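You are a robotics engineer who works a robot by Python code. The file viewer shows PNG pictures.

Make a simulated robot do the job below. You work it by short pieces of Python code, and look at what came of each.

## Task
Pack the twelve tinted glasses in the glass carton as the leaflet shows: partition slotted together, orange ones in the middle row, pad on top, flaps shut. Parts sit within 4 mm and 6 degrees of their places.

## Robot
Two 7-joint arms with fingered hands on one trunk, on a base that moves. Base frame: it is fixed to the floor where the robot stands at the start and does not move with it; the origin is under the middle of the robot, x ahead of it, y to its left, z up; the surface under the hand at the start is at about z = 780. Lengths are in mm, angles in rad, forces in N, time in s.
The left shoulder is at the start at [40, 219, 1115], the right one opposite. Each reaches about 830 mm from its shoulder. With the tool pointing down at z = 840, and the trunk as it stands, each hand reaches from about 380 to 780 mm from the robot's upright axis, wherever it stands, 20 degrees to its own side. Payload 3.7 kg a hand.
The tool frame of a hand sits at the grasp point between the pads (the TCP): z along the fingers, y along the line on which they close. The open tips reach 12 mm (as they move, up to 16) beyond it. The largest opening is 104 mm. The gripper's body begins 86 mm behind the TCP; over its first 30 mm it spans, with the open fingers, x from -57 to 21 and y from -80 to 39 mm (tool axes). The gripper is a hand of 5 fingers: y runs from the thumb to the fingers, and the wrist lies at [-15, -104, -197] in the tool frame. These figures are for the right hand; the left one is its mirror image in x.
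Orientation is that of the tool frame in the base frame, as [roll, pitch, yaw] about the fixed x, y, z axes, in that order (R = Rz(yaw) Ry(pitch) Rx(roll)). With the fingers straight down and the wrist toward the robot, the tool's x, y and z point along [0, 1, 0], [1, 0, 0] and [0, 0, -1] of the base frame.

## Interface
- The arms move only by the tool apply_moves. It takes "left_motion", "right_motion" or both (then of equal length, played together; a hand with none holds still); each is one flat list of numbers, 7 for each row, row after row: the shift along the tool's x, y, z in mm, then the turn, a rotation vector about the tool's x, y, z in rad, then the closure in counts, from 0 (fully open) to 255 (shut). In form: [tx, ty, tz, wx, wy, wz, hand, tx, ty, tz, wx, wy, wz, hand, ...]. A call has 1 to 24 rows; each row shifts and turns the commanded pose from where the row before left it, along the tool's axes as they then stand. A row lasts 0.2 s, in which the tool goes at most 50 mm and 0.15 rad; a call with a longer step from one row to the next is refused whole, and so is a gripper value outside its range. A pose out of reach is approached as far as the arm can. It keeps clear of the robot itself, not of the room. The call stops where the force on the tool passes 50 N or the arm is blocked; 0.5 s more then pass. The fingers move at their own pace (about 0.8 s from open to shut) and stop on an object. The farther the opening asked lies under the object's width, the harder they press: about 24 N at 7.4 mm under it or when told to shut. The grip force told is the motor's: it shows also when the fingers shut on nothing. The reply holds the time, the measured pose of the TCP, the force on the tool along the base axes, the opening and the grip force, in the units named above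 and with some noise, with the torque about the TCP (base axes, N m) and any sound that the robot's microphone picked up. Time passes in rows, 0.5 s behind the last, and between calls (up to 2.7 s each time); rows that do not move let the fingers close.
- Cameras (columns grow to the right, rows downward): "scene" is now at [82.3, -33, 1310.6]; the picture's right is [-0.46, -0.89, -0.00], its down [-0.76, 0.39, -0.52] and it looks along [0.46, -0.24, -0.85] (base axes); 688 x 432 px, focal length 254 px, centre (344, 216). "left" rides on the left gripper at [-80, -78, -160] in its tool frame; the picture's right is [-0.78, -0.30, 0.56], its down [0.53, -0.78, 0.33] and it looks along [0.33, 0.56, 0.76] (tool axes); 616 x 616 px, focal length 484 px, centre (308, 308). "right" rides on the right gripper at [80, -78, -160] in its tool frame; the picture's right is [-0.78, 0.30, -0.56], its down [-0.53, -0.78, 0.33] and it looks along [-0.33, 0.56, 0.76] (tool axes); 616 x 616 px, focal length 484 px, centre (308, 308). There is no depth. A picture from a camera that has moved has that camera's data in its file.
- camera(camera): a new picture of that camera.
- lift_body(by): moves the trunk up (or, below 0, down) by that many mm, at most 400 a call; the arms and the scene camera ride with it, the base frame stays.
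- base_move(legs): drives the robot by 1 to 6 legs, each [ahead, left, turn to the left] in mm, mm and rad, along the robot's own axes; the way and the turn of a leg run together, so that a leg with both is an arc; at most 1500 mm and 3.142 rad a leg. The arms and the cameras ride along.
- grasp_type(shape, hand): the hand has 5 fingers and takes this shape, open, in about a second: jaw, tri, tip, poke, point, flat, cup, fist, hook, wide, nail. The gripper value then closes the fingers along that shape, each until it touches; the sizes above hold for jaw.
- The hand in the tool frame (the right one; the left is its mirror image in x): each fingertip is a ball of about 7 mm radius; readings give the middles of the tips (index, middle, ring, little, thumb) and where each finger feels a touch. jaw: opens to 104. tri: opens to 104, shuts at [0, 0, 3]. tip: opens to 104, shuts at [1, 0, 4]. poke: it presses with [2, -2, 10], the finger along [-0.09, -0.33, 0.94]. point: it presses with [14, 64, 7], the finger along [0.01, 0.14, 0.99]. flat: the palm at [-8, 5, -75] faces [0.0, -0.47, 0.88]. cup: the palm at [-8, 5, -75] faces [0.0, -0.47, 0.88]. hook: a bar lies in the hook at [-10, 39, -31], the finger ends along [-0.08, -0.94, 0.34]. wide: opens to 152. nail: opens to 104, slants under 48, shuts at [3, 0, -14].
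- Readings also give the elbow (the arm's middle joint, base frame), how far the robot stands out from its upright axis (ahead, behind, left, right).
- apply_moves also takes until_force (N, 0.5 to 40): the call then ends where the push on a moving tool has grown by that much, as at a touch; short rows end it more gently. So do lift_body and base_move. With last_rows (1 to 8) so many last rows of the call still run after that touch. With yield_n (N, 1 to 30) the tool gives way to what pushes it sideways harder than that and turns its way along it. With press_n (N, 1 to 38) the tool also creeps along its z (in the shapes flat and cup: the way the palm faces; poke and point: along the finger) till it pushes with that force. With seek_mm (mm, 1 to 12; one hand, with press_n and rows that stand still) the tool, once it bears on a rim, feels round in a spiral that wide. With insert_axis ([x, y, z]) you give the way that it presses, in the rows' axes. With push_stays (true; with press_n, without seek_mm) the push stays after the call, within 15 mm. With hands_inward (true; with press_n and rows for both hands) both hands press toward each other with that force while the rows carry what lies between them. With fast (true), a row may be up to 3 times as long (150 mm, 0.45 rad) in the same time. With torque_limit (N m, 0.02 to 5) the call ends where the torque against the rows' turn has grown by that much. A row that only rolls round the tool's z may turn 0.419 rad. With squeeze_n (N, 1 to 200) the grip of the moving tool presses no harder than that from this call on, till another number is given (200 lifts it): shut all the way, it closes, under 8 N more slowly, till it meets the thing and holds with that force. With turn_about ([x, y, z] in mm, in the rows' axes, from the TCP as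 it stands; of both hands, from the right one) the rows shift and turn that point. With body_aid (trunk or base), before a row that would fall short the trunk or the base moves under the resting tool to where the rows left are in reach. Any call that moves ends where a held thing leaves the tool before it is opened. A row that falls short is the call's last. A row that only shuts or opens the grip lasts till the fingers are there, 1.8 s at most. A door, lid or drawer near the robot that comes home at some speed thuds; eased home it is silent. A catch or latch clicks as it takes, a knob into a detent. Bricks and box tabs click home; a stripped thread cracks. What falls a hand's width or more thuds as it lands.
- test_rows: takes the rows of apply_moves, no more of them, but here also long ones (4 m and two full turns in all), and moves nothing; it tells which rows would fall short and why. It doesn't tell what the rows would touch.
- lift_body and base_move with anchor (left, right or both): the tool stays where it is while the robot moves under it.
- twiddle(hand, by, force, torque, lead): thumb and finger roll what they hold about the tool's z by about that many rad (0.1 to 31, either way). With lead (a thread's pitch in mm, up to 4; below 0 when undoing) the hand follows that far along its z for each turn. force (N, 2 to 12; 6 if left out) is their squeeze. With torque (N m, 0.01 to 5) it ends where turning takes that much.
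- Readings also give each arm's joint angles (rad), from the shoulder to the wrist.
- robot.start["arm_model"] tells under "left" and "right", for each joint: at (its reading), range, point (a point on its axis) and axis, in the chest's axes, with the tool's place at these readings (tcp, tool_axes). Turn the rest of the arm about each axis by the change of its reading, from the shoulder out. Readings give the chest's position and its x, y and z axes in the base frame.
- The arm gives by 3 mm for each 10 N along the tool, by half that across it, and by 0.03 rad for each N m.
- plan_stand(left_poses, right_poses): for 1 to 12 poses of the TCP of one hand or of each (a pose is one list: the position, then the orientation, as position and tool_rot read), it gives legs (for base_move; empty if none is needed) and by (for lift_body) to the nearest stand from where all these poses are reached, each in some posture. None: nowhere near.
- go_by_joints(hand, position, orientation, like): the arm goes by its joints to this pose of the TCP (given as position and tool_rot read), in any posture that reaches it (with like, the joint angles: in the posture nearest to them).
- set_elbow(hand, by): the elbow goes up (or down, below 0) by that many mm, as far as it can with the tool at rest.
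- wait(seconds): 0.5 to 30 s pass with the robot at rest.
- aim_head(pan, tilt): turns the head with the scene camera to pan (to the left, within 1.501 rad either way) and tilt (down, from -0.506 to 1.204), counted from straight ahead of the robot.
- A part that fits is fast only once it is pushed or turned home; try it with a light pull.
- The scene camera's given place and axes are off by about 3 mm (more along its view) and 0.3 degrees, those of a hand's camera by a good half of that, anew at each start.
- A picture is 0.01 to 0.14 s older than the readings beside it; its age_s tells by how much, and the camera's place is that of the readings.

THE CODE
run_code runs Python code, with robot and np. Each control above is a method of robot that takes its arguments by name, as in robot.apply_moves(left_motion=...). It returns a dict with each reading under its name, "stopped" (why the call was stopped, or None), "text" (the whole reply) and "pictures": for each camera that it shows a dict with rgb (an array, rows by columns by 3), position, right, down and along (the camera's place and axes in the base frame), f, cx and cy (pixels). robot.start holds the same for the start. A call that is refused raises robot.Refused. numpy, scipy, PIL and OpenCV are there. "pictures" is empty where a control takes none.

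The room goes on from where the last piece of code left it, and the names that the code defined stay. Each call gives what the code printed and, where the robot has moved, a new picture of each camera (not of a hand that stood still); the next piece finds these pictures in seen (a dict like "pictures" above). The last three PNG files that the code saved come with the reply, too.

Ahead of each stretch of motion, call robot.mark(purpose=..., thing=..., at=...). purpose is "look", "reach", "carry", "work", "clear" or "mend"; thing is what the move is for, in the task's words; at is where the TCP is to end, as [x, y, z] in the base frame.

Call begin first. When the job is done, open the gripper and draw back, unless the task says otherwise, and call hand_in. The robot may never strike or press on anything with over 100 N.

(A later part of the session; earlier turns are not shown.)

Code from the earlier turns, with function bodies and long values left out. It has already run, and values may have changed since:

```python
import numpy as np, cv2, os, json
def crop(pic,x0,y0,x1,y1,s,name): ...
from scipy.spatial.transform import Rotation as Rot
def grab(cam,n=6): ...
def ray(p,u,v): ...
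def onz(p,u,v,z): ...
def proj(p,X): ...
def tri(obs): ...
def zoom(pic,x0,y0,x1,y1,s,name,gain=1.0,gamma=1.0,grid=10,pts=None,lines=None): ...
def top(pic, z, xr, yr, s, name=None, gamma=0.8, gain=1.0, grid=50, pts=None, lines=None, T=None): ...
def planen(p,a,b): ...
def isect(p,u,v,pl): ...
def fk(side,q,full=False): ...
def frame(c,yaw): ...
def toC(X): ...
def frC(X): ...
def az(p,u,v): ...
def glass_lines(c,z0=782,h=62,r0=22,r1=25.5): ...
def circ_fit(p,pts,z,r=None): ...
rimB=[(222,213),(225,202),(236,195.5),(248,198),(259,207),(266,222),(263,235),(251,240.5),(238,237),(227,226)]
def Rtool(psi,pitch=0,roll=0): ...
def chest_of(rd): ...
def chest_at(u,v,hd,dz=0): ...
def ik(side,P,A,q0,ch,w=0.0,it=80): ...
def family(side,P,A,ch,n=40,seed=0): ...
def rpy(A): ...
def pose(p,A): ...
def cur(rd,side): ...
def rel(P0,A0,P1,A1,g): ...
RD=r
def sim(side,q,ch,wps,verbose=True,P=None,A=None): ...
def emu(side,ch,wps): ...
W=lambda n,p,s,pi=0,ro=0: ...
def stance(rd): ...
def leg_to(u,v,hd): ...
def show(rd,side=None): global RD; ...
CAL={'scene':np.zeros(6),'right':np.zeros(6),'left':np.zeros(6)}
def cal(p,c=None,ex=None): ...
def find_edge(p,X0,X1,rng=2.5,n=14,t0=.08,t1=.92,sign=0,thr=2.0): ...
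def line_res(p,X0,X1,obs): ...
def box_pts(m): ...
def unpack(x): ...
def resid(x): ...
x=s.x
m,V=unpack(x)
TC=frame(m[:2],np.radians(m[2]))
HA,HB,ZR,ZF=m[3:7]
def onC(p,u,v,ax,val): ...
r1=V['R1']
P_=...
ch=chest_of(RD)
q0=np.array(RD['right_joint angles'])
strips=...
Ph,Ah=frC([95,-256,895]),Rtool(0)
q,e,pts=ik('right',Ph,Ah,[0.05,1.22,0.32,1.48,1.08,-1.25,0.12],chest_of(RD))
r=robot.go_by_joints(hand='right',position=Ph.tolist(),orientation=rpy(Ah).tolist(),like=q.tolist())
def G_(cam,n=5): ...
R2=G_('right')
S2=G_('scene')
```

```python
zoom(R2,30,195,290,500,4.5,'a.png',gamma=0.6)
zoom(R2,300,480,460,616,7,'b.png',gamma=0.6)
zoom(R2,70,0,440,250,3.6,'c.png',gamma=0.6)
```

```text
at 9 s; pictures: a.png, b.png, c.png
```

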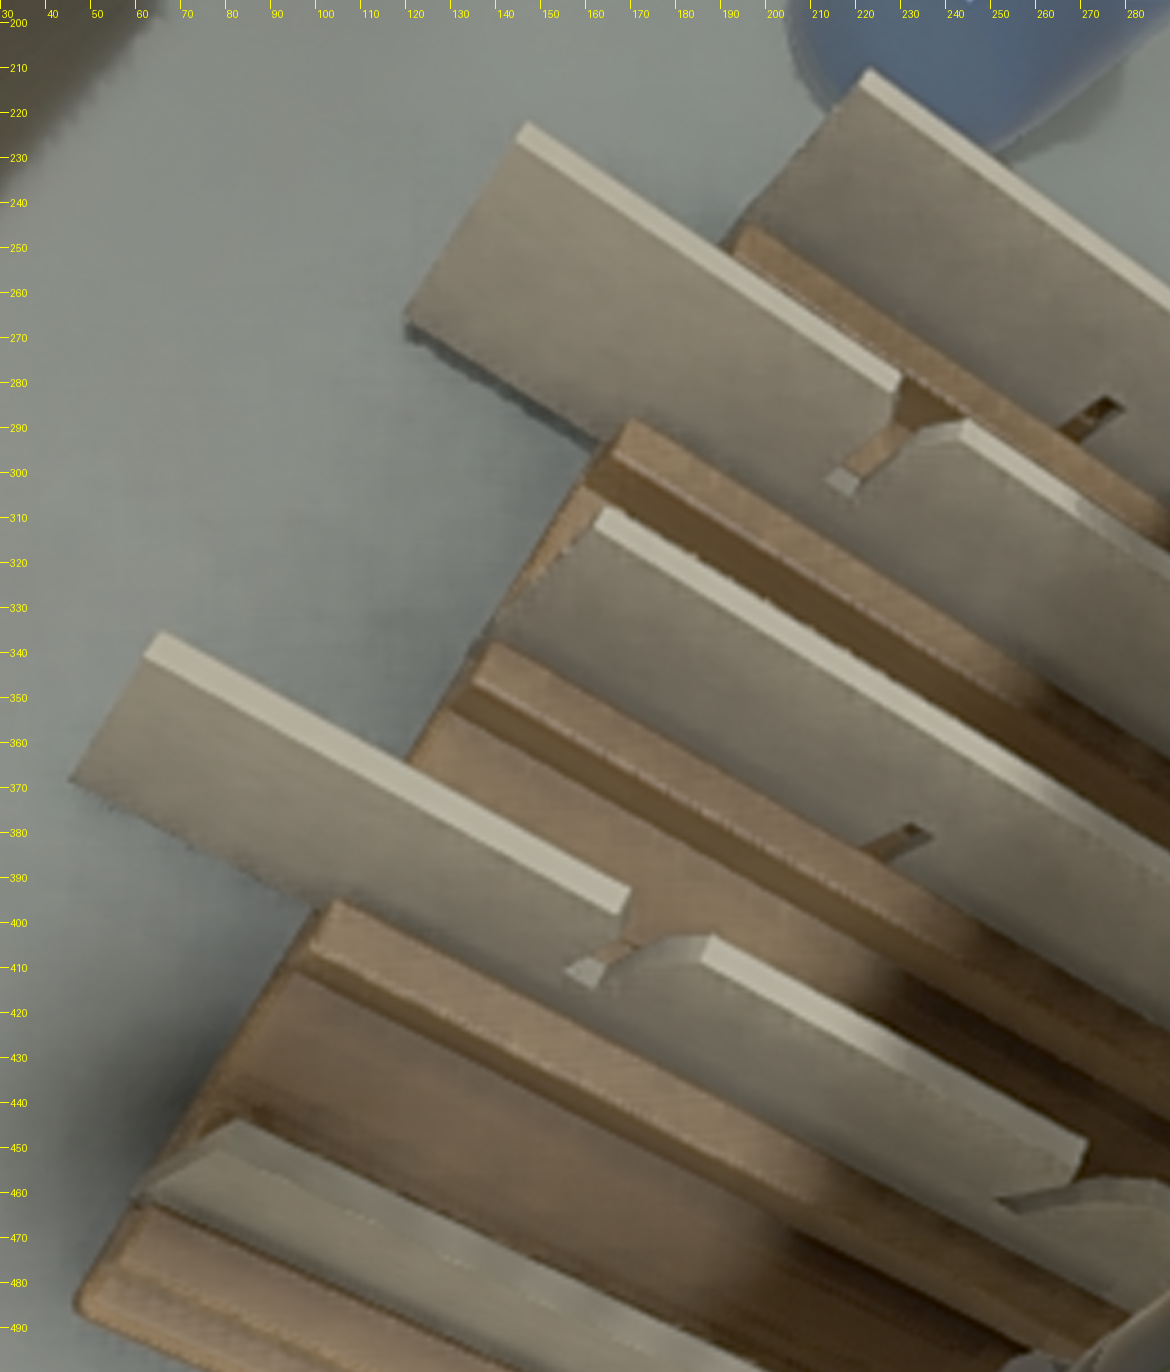

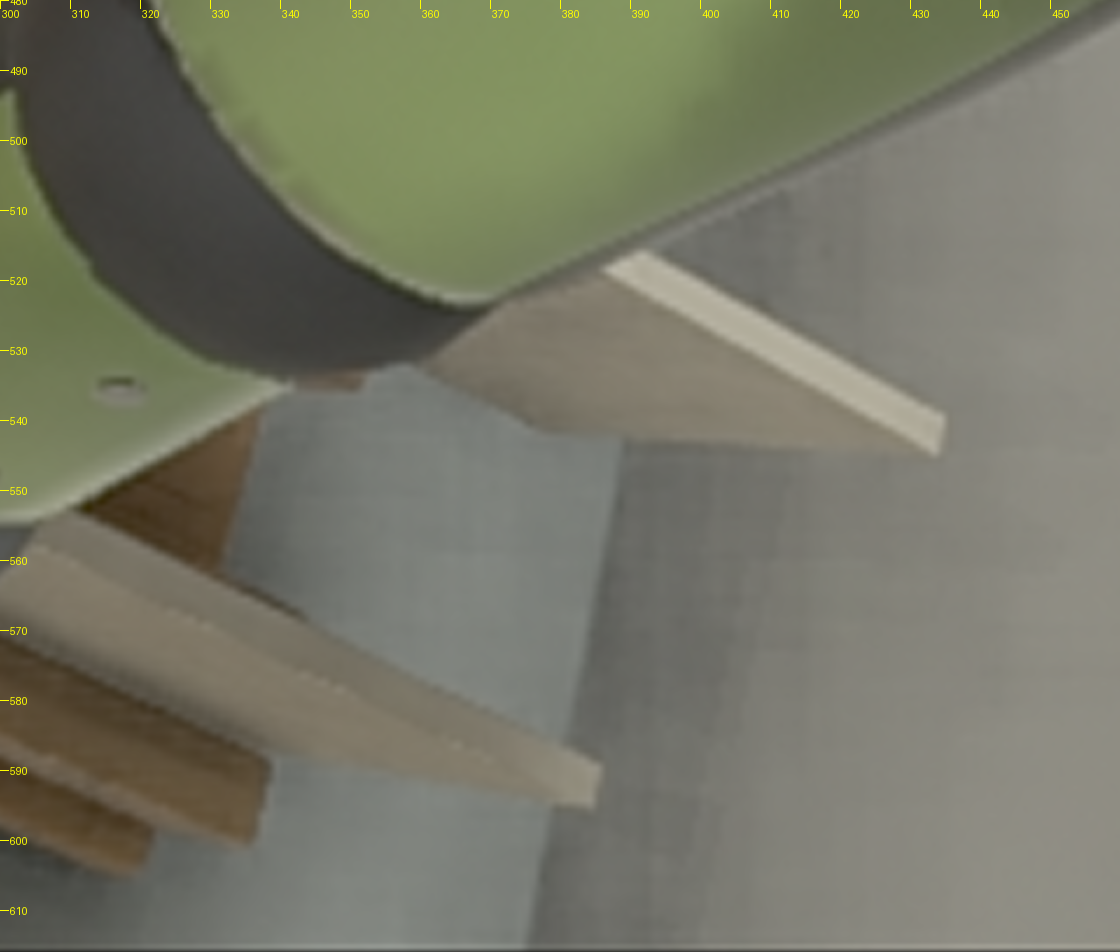

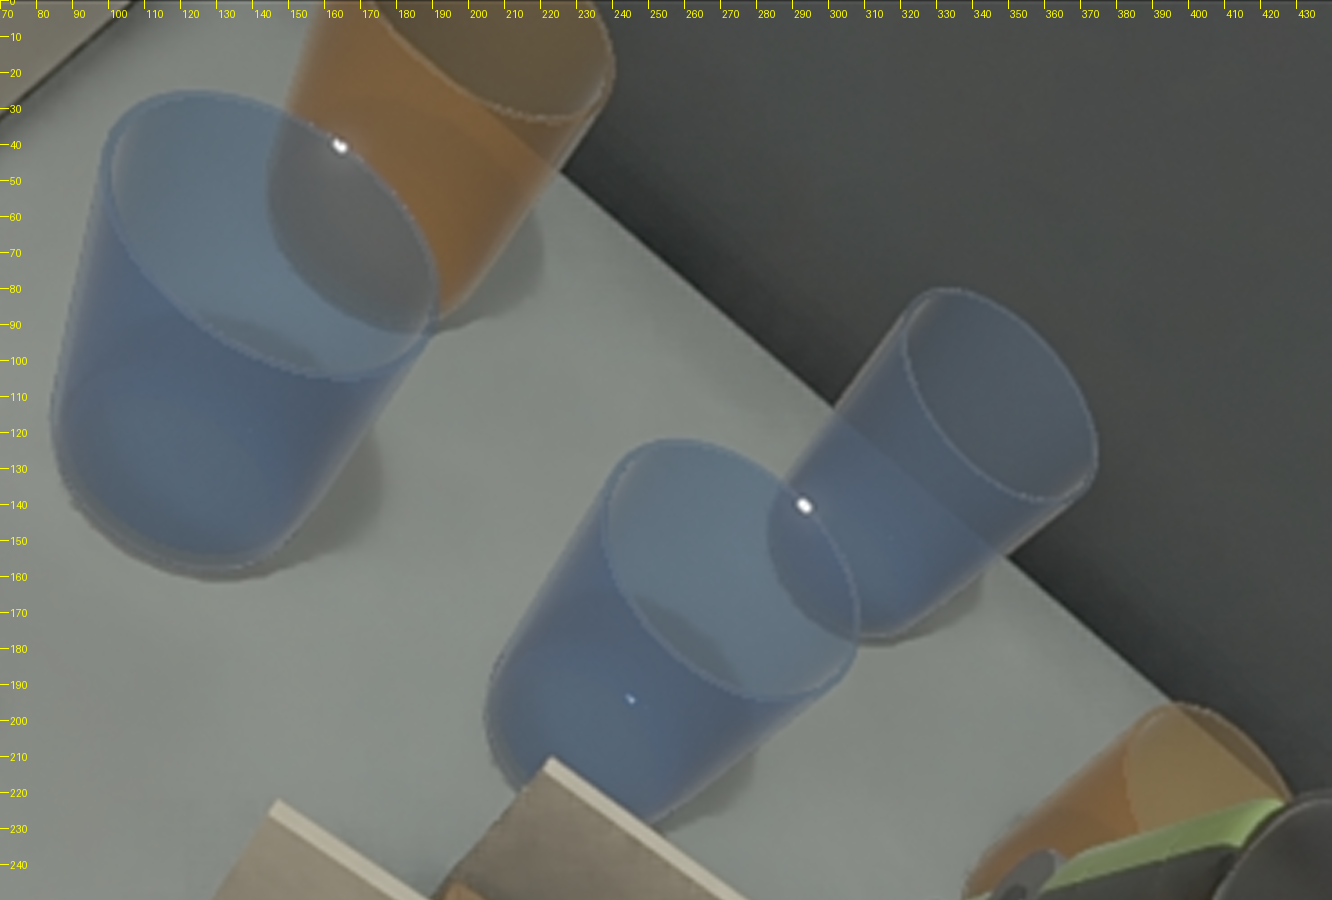

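```python
r2=cal(R2);r0=V['R0']
for n,a,b in[('s1',(274.5,300.5),(222,212)),('s2',(235.5,305.7),(145.7,224.2)),('s3',(240,352),(163,310)),('s4',(194.5,360.7),(63.5,338)),('s5',(198,412.7),(81,446.5)),('s2b',(214,322),(119.5,264.5)),('s4b',(174.3,375),(45,368)),('slot2',(265,349.7),(217,302)),('s1slot',(298,343),(277,284.5))]:
    X,e=tri([(r0,*a),(r2,*b)]);print(n,toC(X).round(1),e)
for z in(833,835,837):
    print(z,[onC(r2,*q,2,z).round(1)[:2].tolist() for q in[(65.5,335),(61.5,340.7),(170,392.5),(167.5,398.3),(187.5,402.5),(185.5,408.3),(271.7,448.3),(435,539.3),(434,545),(386,589.3),(384.7,595.3),(83,443.5),(79,449.5)]])
print(onC(r2,45,368,0,93.5),onC(r2,377,541.7,0,93.5),onC(r2,119.5,264.5,0,165.5),onC(r2,159,414,0,93.5))
rims={'B1':[(97.5,47),(102,32),(122,24.7),(148,29.5),(175,48.5),(191.5,78),(186,97),(166,105.3),(138,98),(113,78)],'B2':[(237,146),(241,128.5),(257,121.5),(279,127.5),(298,146),(309,171),(304,188),(286,194.7),(262,186),(245,168)],'B3':[(320.5,92),(324,83),(334,80),(352,86),(367,102),(375,123),(372,134),(360,139.3),(342,132),(327,114)]}
for z in(841,844,847):
    print(z,[ (k,toC([*circ_fit(r2,v,z)[0][:2],0]).round(1)[:2].tolist(),circ_fit(r2,v,z)[0][2]) for k,v in rims.items()],toC([*circ_fit(r0,rimB,z)[0][:2],0]).round(1),circ_fit(r0,rimB,z))
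```

```text
s1 [ 205.9 -201.   830.5] [array([-0.4,  0.1]), array([ 0.6, -0.3])]
s2 [ 167.  -170.7  833.6] [array([-0.5,  0.4]), array([ 0.8, -0.9])]
s3 [ 127.4 -199.4  839.6] [array([-0.3,  0.7]), array([ 0.3, -1.4])]
s4 [  92.4 -170.   838.2] [array([-0.1,  0.8]), array([ 0. , -1.7])]
s5 [  56.3 -198.6  841.3] [array([0.3, 0.9]), array([-0.9, -1.7])]
s2b [ 165.1 -170.7  785. ] [array([-0.3,  0.4]), array([ 0.4, -0.8])]
s4b [  90.7 -170.3  789.7] [array([-0. ,  0.3]), array([-0.1, -0.6])]
slot2 [ 165.5 -227.5  808.9] [array([-0.3,  0.3]), array([ 0.4, -0.6])]
s1slot [ 201.7 -257.   807.2] [array([0.7, 0.1]), array([-1.2, -0.1])]
833 [[95.1, -170.2], [92.1, -170.3], [95.2, -222.6], [92.2, -222.8], [95.1, -232.3], [92.1, -232.7], [95.4, -282.6], [94.9, -404.8], [91.6, -404.6], [58.3, -374.7], [55.4, -374.6], [58.7, -200.3], [56.0, -200.1]]
835 [[94.5, -170.3], [91.4, -170.3], [94.5, -222.2], [91.5, -222.4], [94.4, -231.8], [91.5, -232.2], [94.7, -281.6], [94.2, -402.7], [91.0, -402.6], [58.0, -372.9], [55.1, -372.8], [58.3, -200.1], [55.7, -199.9]]
837 [[93.8, -170.3], [90.8, -170.4], [93.8, -221.7], [90.9, -222.0], [93.7, -231.3], [90.8, -231.6], [94.0, -280.6], [93.5, -400.6], [90.3, -400.5], [57.6, -371.1], [54.7, -371.0], [58.0, -199.8], [55.3, -199.7]]
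[  93.5  -170.26  778.54] [  93.5  -409.82  776.03] [ 165.5  -170.71  783.1 ] [  93.5  -229.55  800.68]
841 [('B1', [252.9, -121.7], np.float64(26.6)), ('B2', [258.6, -210.2], np.float64(26.6)), ('B3', [354.5, -241.8], np.float64(26.9))] [ 253.4 -122.2    0. ] (array([ 609.3, -336.3,   26.1]), np.float64(0.4))
844 [('B1', [249.6, -122.4], np.float64(26.3)), ('B2', [255.2, -209.8], np.float64(26.2)), ('B3', [349.8, -240.9], np.float64(26.5))] [ 250.7 -122.     0. ] (array([ 606.7, -335.7,   25.9]), np.float64(0.4))
847 [('B1', [246.4, -123.2], np.float64(25.9)), ('B2', [251.9, -209.3], np.float64(25.8)), ('B3', [345.1, -240.0], np.float64(26.1))] [ 248.2 -121.9    0. ] (array([ 604.2, -335.2,   25.7]), np.float64(0.4))
at 9 s; pictures: none, as the robot has not moved
```

```python
from scipy.spatial.transform import Slerp
def cnt(gap): return float(np.clip(255*(1-gap/103.0),0,255))
GRIP={'left':0.,'right':0.}
def plan(side,wps,step=38,rstep=0.12,ease=2,round_=2,start=None):
    """wps: (P,A,grip or None[,step]) ; returns list of (P,A,grip) per row, corners rounded, eased"""
    P,A=start if start is not None else cur(RD,side)
    Ps=[P];As=[A];T=[0.];gs=[];g=GRIP[side]
    for w in wps:
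        st=w[3] if len(w)>3 else step
        d=max(np.linalg.norm(w[0]-Ps[-1])/st,Rot.from_matrix(As[-1].T@w[1]).magnitude()/rstep,1e-3)
        Ps.append(np.array(w[0],float));As.append(w[1]);T.append(T[-1]+d);g=g if w[2] is None else w[2];gs.append(g)
    T=np.array(T);Ps=np.array(Ps);sl=Slerp(T,Rot.from_matrix(As))
    n=int(np.ceil(T[-1]+round_-1e-6));n=max(n,1);out=[]
    for k in range(1,n+1):
        t=k*(T[-1]+round_)/n
        ts=np.clip(t-np.linspace(0,round_,9),0,T[-1])
        p=np.array([np.interp(ts,T,Ps[:,i]).mean() for i in range(3)]);a=sl(ts).mean().as_matrix()
        i=min(max(np.searchsorted(T,min(t-round_/2,T[-1]-1e-9))-1,0),len(gs)-1)
        out.append((p,a,gs[i]))
    return out
def torows(side,pl,start=None):
    P,A=start if start is not None else cur(RD,side);rows=[]
    for p,a,g in pl: rows.append(rel(P,A,p,a,g));P,A=p,a
    return rows
def run(side,rows,quiet=False,**kw):
    for i in range(0,len(rows),24):
        r=robot.apply_moves(**{side+'_motion':[float(v) for row in rows[i:i+24] for v in row]},**kw)
        GRIP[side]=rows[min(i+23,len(rows)-1)][6]
        if r['stopped']:break
    if quiet:
        globals()['RD']=r
        if r['stopped']: show(r,side)
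    else: show(r,side)
    return r
def go(side,wps,hold=0,after=None,step=38,rstep=.12,round_=2,**kw):
    rows=torows(side,plan(side,wps,step,rstep,round_=round_))
    rows+=[[0,0,0,0,0,0,rows[-1][6]]]*hold
    if after is not None: rows+=[[0,0,0,0,0,0,float(after)]]
    return run(side,rows,**kw)
def C_(p,psi,g=None,pi=0,ro=0,st=None):
    w=(frC(p),Rtool(psi,pi,ro),g);return w if st is None else w+(st,)
r=go('right',[C_([93.2,-256.8,862],0,cnt(19),st=11),C_([93.2,-256.8,827],0,cnt(19),st=12)])
R3=G_('right')
```

```text
t 11.1 stopped: None stance [-515.94  182.54   18.1     1.  ] out [661.0, 373.0, 345.0, 674.0]
  right C [  94.6 -257.1  838.4] psi -0.1 z [ 0.02 -0.01 -1.  ] F [-0.  -0.6 14.4] T [-0.12 -0.38  0.03] gap 17.8 ff 0.0 tri
    q [-0.005, 1.114, 0.295, 1.475, 1.002, -1.121, 0.105] elb [-302. -280.  980.]
    tips [[8.3, 9.1, 1.5], [-9.3, 9.6, 0.2], [-24.8, -7.0, -59.2], [-35.6, -7.4, -65.4], [1.4, -6.0, -1.5]]
  >> right_touch: [[7.3, 2.9, 0.8], [-7.7, 24.6, 0.7], -, -, [1.5, 0.4, -0.2]]
  >> right joints allow a turn about the tool's z of: [1.745, -1.222]
at 12 s; pictures: scene, right
```

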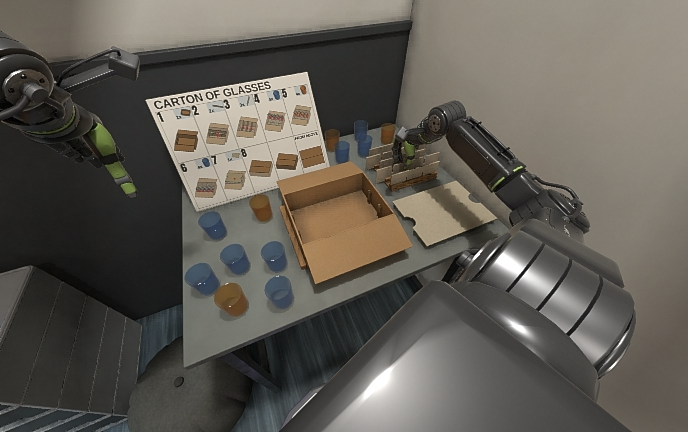

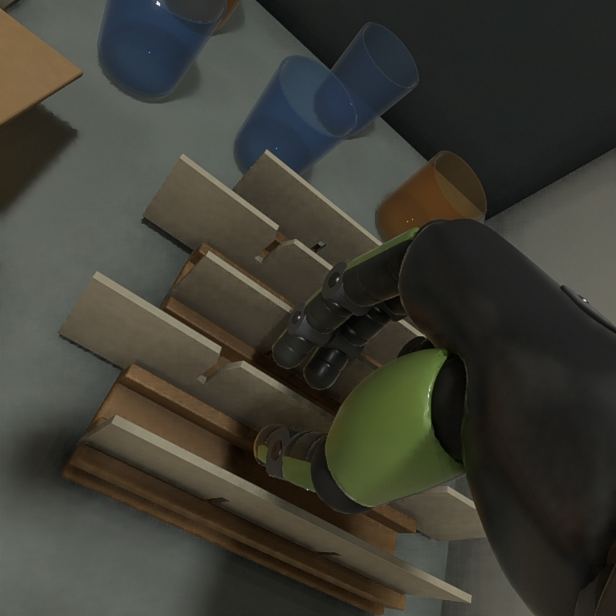

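```python
def tool2base(rd,side,X):
    P,A=cur(rd,side);return np.asarray(X,float)@A.T+P
r3=cal(R3)
zoom(r3,220,210,480,530,4,'a.png',gamma=0.5,pts=tool2base(RD,'right',RD['right_fingertips']+[[7.3,2.9,0.8],[-7.7,24.6,0.7],[1.5,0.4,-0.2]]))
S3=G_('scene',8);zoom(cal(S3),375,110,450,190,14,'b.png',gamma=0.6,pts=tool2base(RD,'right',RD['right_fingertips']))
def onT(p,rd,side,u,v,ax,val):
    P,A=cur(rd,side);o,d=ray(p,u,v);o=A.T@(o-P);d=A.T@d;return o+d*(val-o[ax])/d[ax]
print('index now',[onT(r3,RD,'right',*q,0,x_).round(1) for q,x_ in[((288,352),8.3),((297,321),16),((335,282),16),((415,232),16)]])
print('index open',[onT(r2,R2['rd'],'right',*q,0,x_).round(1) for q,x_ in[((319,279),9.2),((323,266),16),((350,253),16),((420,228),16)]])
print('thumb now',[onT(r3,RD,'right',*q,0,x_).round(1) for q,x_ in[((270,445),1.4),((277,449),9),((335,475),1)]])
print('thumb open',[onT(r2,R2['rd'],'right',*q,0,x_).round(1) for q,x_ in[((236,562),0),((252,523),9),((330,495),0)]])
```

```text
index now [array([ 8.3, 16.6,  2.1]), array([ 16. ,  21.8, -12.9]), array([ 16. ,  32.2, -32.8]), array([ 16. ,  32.8, -73.3])]
index open [array([ 9.2, 57. ,  0.6]), array([ 16. ,  52.1, -13.8]), array([ 16. ,  48.3, -33.7]), array([ 16. ,  36. , -73.6])]
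thumb now [array([  1.4, -21.2,   2.5]), array([  9. , -28.8, -19.2]), array([  1. , -35.8, -43.7])]
thumb open [array([  0. , -61.3,   2.1]), array([  9. , -51.9, -17.5]), array([  0. , -40.5, -40.8])]
at 12 s; pictures: a.png, b.png
```

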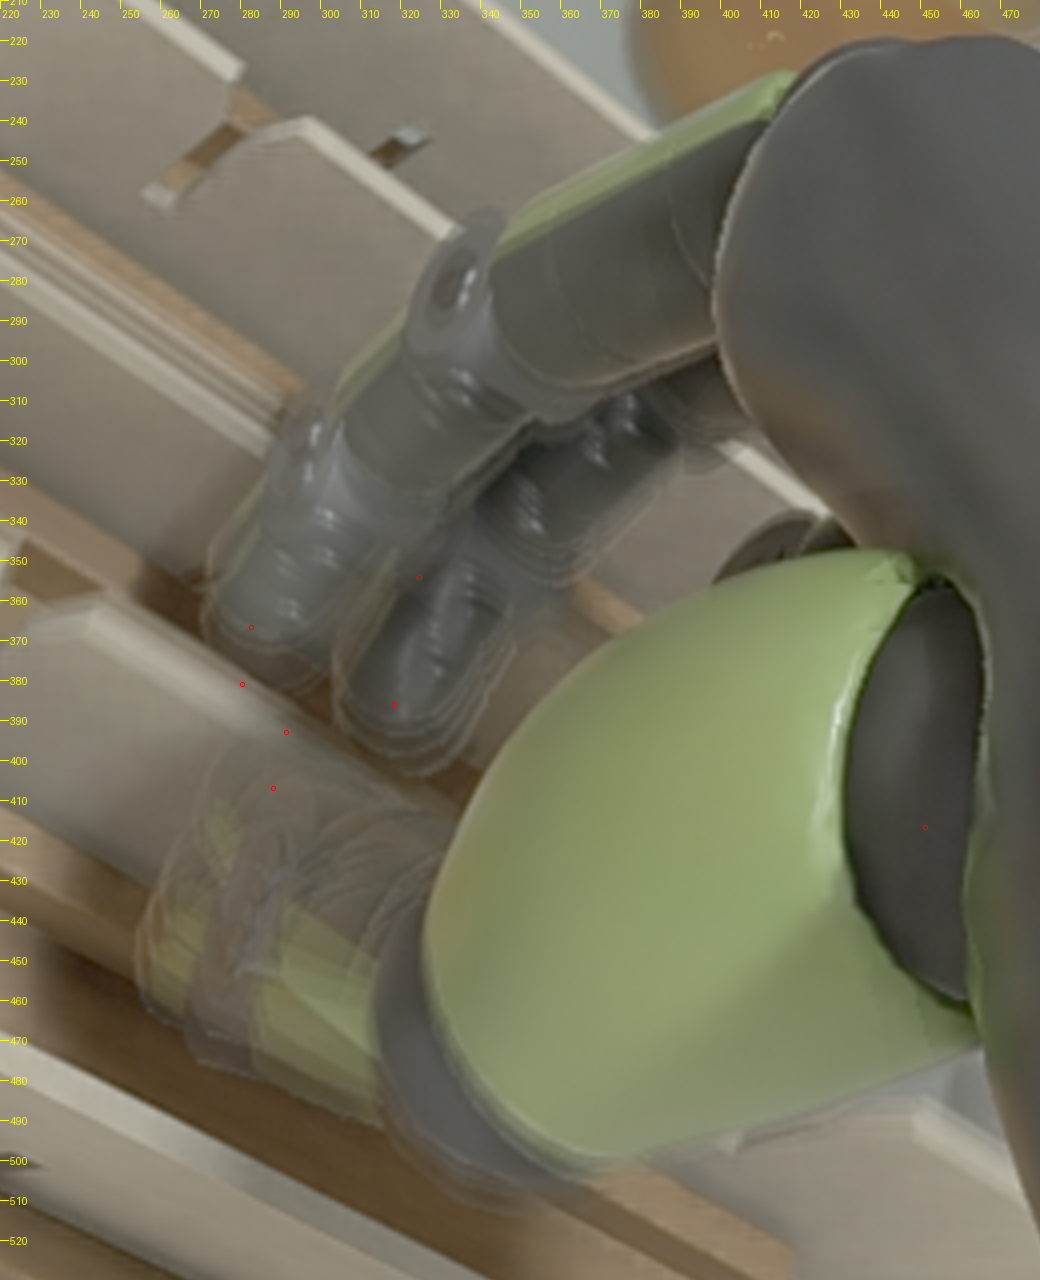

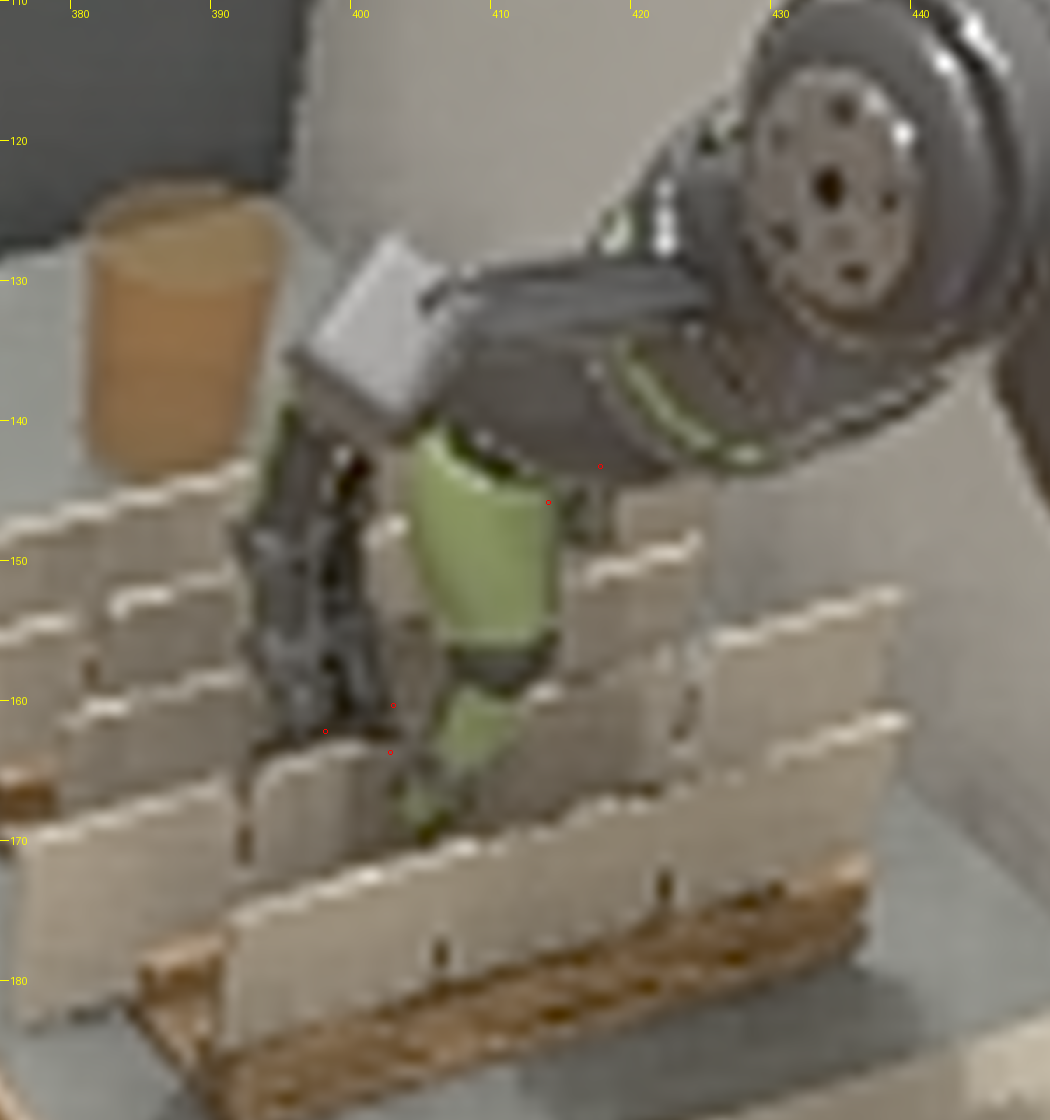

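```python
show(robot.wait(seconds=0.5),'right')
R3=G_('right');r3=cal(R3)
zoom(r3,220,210,480,530,4,'a.png',gamma=0.5,pts=tool2base(RD,'right',RD['right_fingertips']))
zoom(r3,40,130,340,500,3.6,'b.png',gamma=0.6)
```

```text
t 12.5 stopped: None stance [-516.17  182.71   18.11    1.8 ] out [661.0, 373.0, 346.0, 674.0]
  right C [  94.3 -258.5  839.2] psi -0.2 z [ 0.03 -0.01 -1.  ] F [-2.8 -0.4 15.5] T [-0.15 -0.49 -0.05] gap 20.6 ff 0.0 tri
    q [-0.012, 1.112, 0.304, 1.478, 1.0, -1.117, 0.105] elb [-304. -280.  980.]
    tips [[9.1, 17.0, 3.8], [-9.4, 16.9, 3.5], [-25.9, -7.0, -55.3], [-36.2, -8.3, -61.5], [-0.3, -18.0, 3.4]]
  >> left_mean force: [0.07, 0.03, 0.11]
  >> right_mean force: [-2.9, -0.81, 15.32]
  >> right_touch: [-, [-8.5, 33.4, 1.0], -, -, -]
at 13 s; pictures: scene, right, a.png, b.png
```

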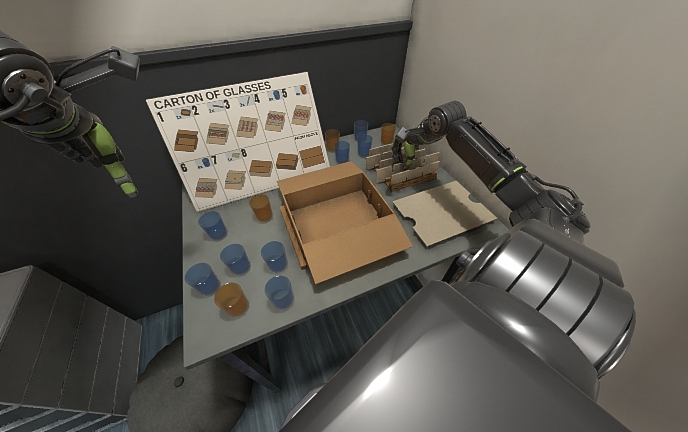

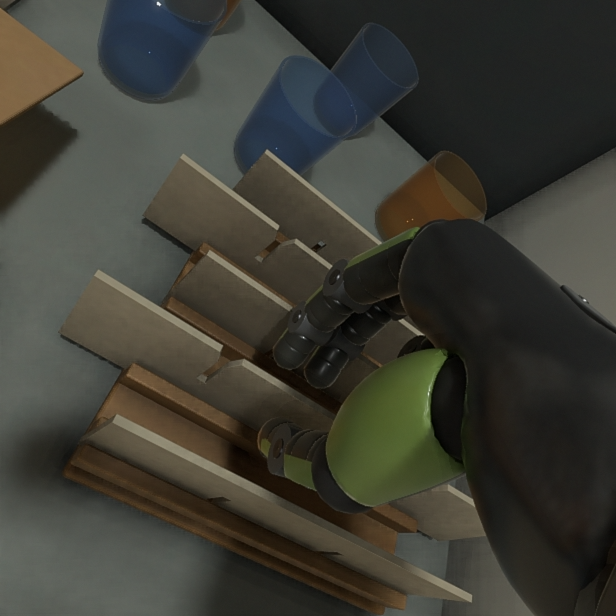

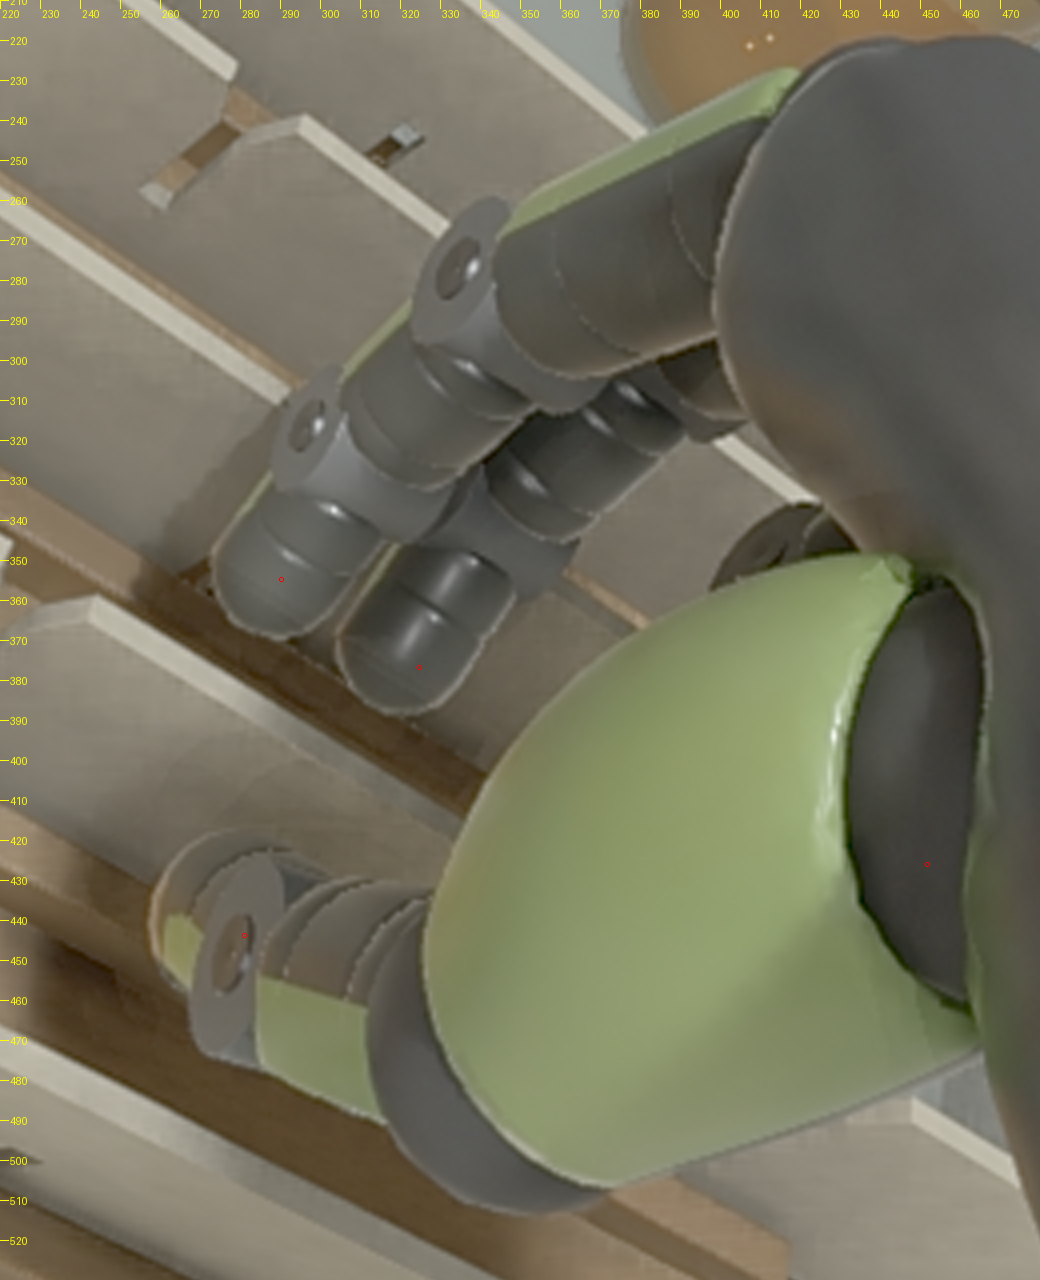

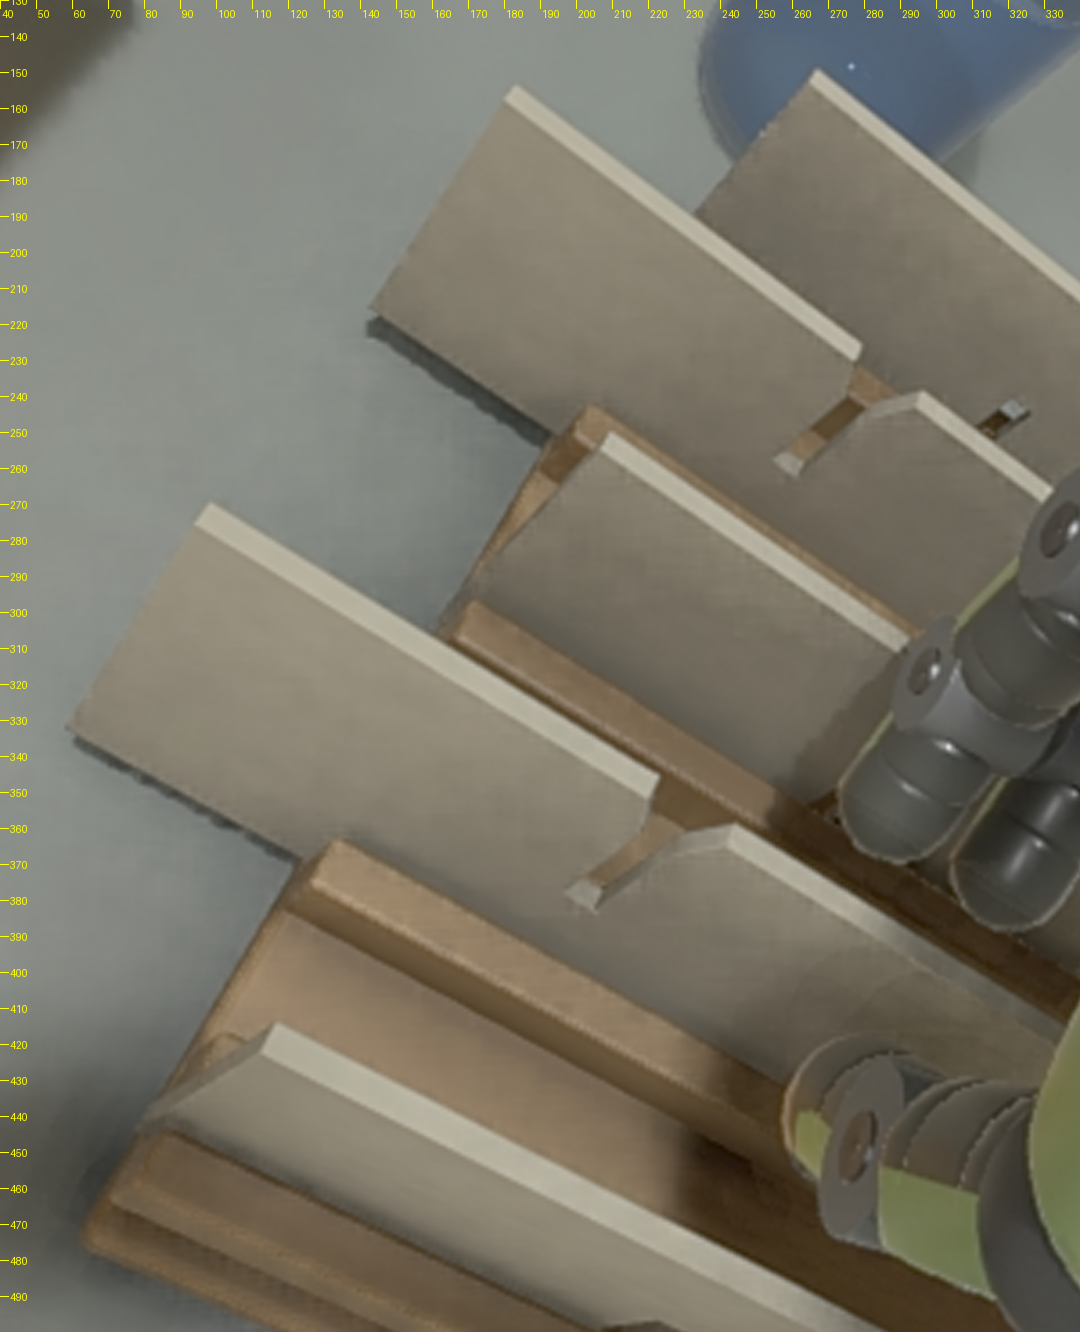

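```python
robot.mark(purpose='reach',thing='long partition strip',at=[*map(float,frC([92.5,-257,835]))])
r=run('right',[[0,0,-4,0,0,0,cnt(10)],[0,0,-4,0,0,0,cnt(10)],[0,0,0,0,0,0,cnt(10)],[0,0,0,0,0,0,cnt(10)]])
```

```text
t 13.8 stopped: None stance [-513.42  181.92   18.1     1.1 ] out [662.0, 373.0, 345.0, 674.0]
  right C [  91.4 -258.1  839.6] psi -0.1 z [ 0.01 -0.   -1.  ] F [-1.3 -0.5  5.4] T [-0.02 -0.12 -0.01] gap 7.7 ff 2.4 tri
    q [-0.005, 1.121, 0.298, 1.478, 1.011, -1.141, 0.108] elb [-302. -283.  982.]
    tips [[7.8, 9.8, 3.4], [-9.6, 9.6, 3.0], [-24.7, -7.6, -61.8], [-36.1, -7.5, -66.9], [1.1, -7.3, 0.4]]
  >> left_mean force: [0.15, -0.03, -0.11]
  >> right_mean force: [-0.07, -0.69, 4.8]
  >> right_touch: [-, [-7.7, 26.6, 0.1], -, -, [2.5, -0.2, 1.5]]
  >> right joints allow a turn about the tool's z of: [1.745, -1.222]
at 14 s; pictures: scene, right
```

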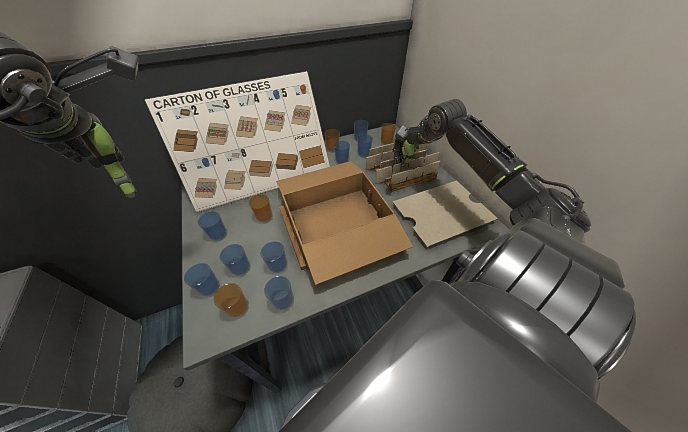

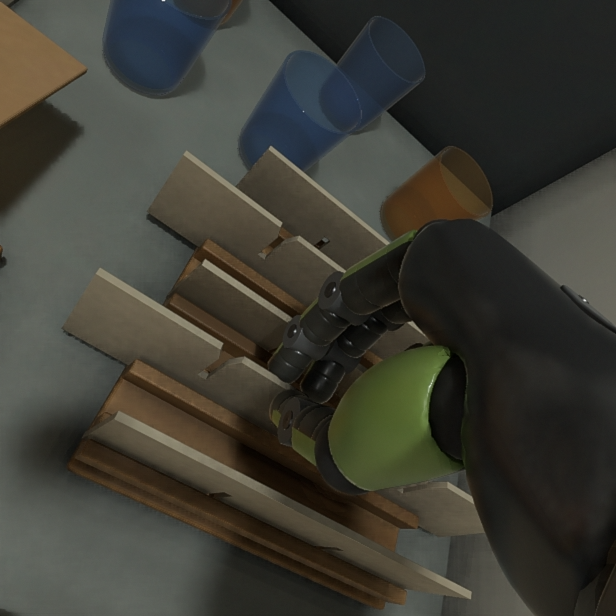

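```python
R4=G_('right',4);r4=cal(R4)
zoom(r4,40,130,400,520,3.2,'a.png',gamma=0.55,pts=tool2base(RD,'right',RD['right_fingertips']))
S4=G_('scene',6);zoom(cal(S4),360,120,450,200,12,'b.png',gamma=0.6)
for z in(836,838):
    print(z,'r3',[onC(r3,*q,2,z).round(1)[:2].tolist() for q in[(96,272.5),(207.5,252.3),(181.5,155.5),(266,151),(114,418)]])
```

```text
836 r3 [[97.1, -170.5], [130.7, -199.6], [164.6, -170.5], [200.6, -200.0], [57.0, -199.7]]
838 r3 [[96.0, -170.6], [129.2, -199.3], [162.7, -170.6], [198.3, -199.7], [56.5, -199.4]]
at 14 s; pictures: a.png, b.png
```

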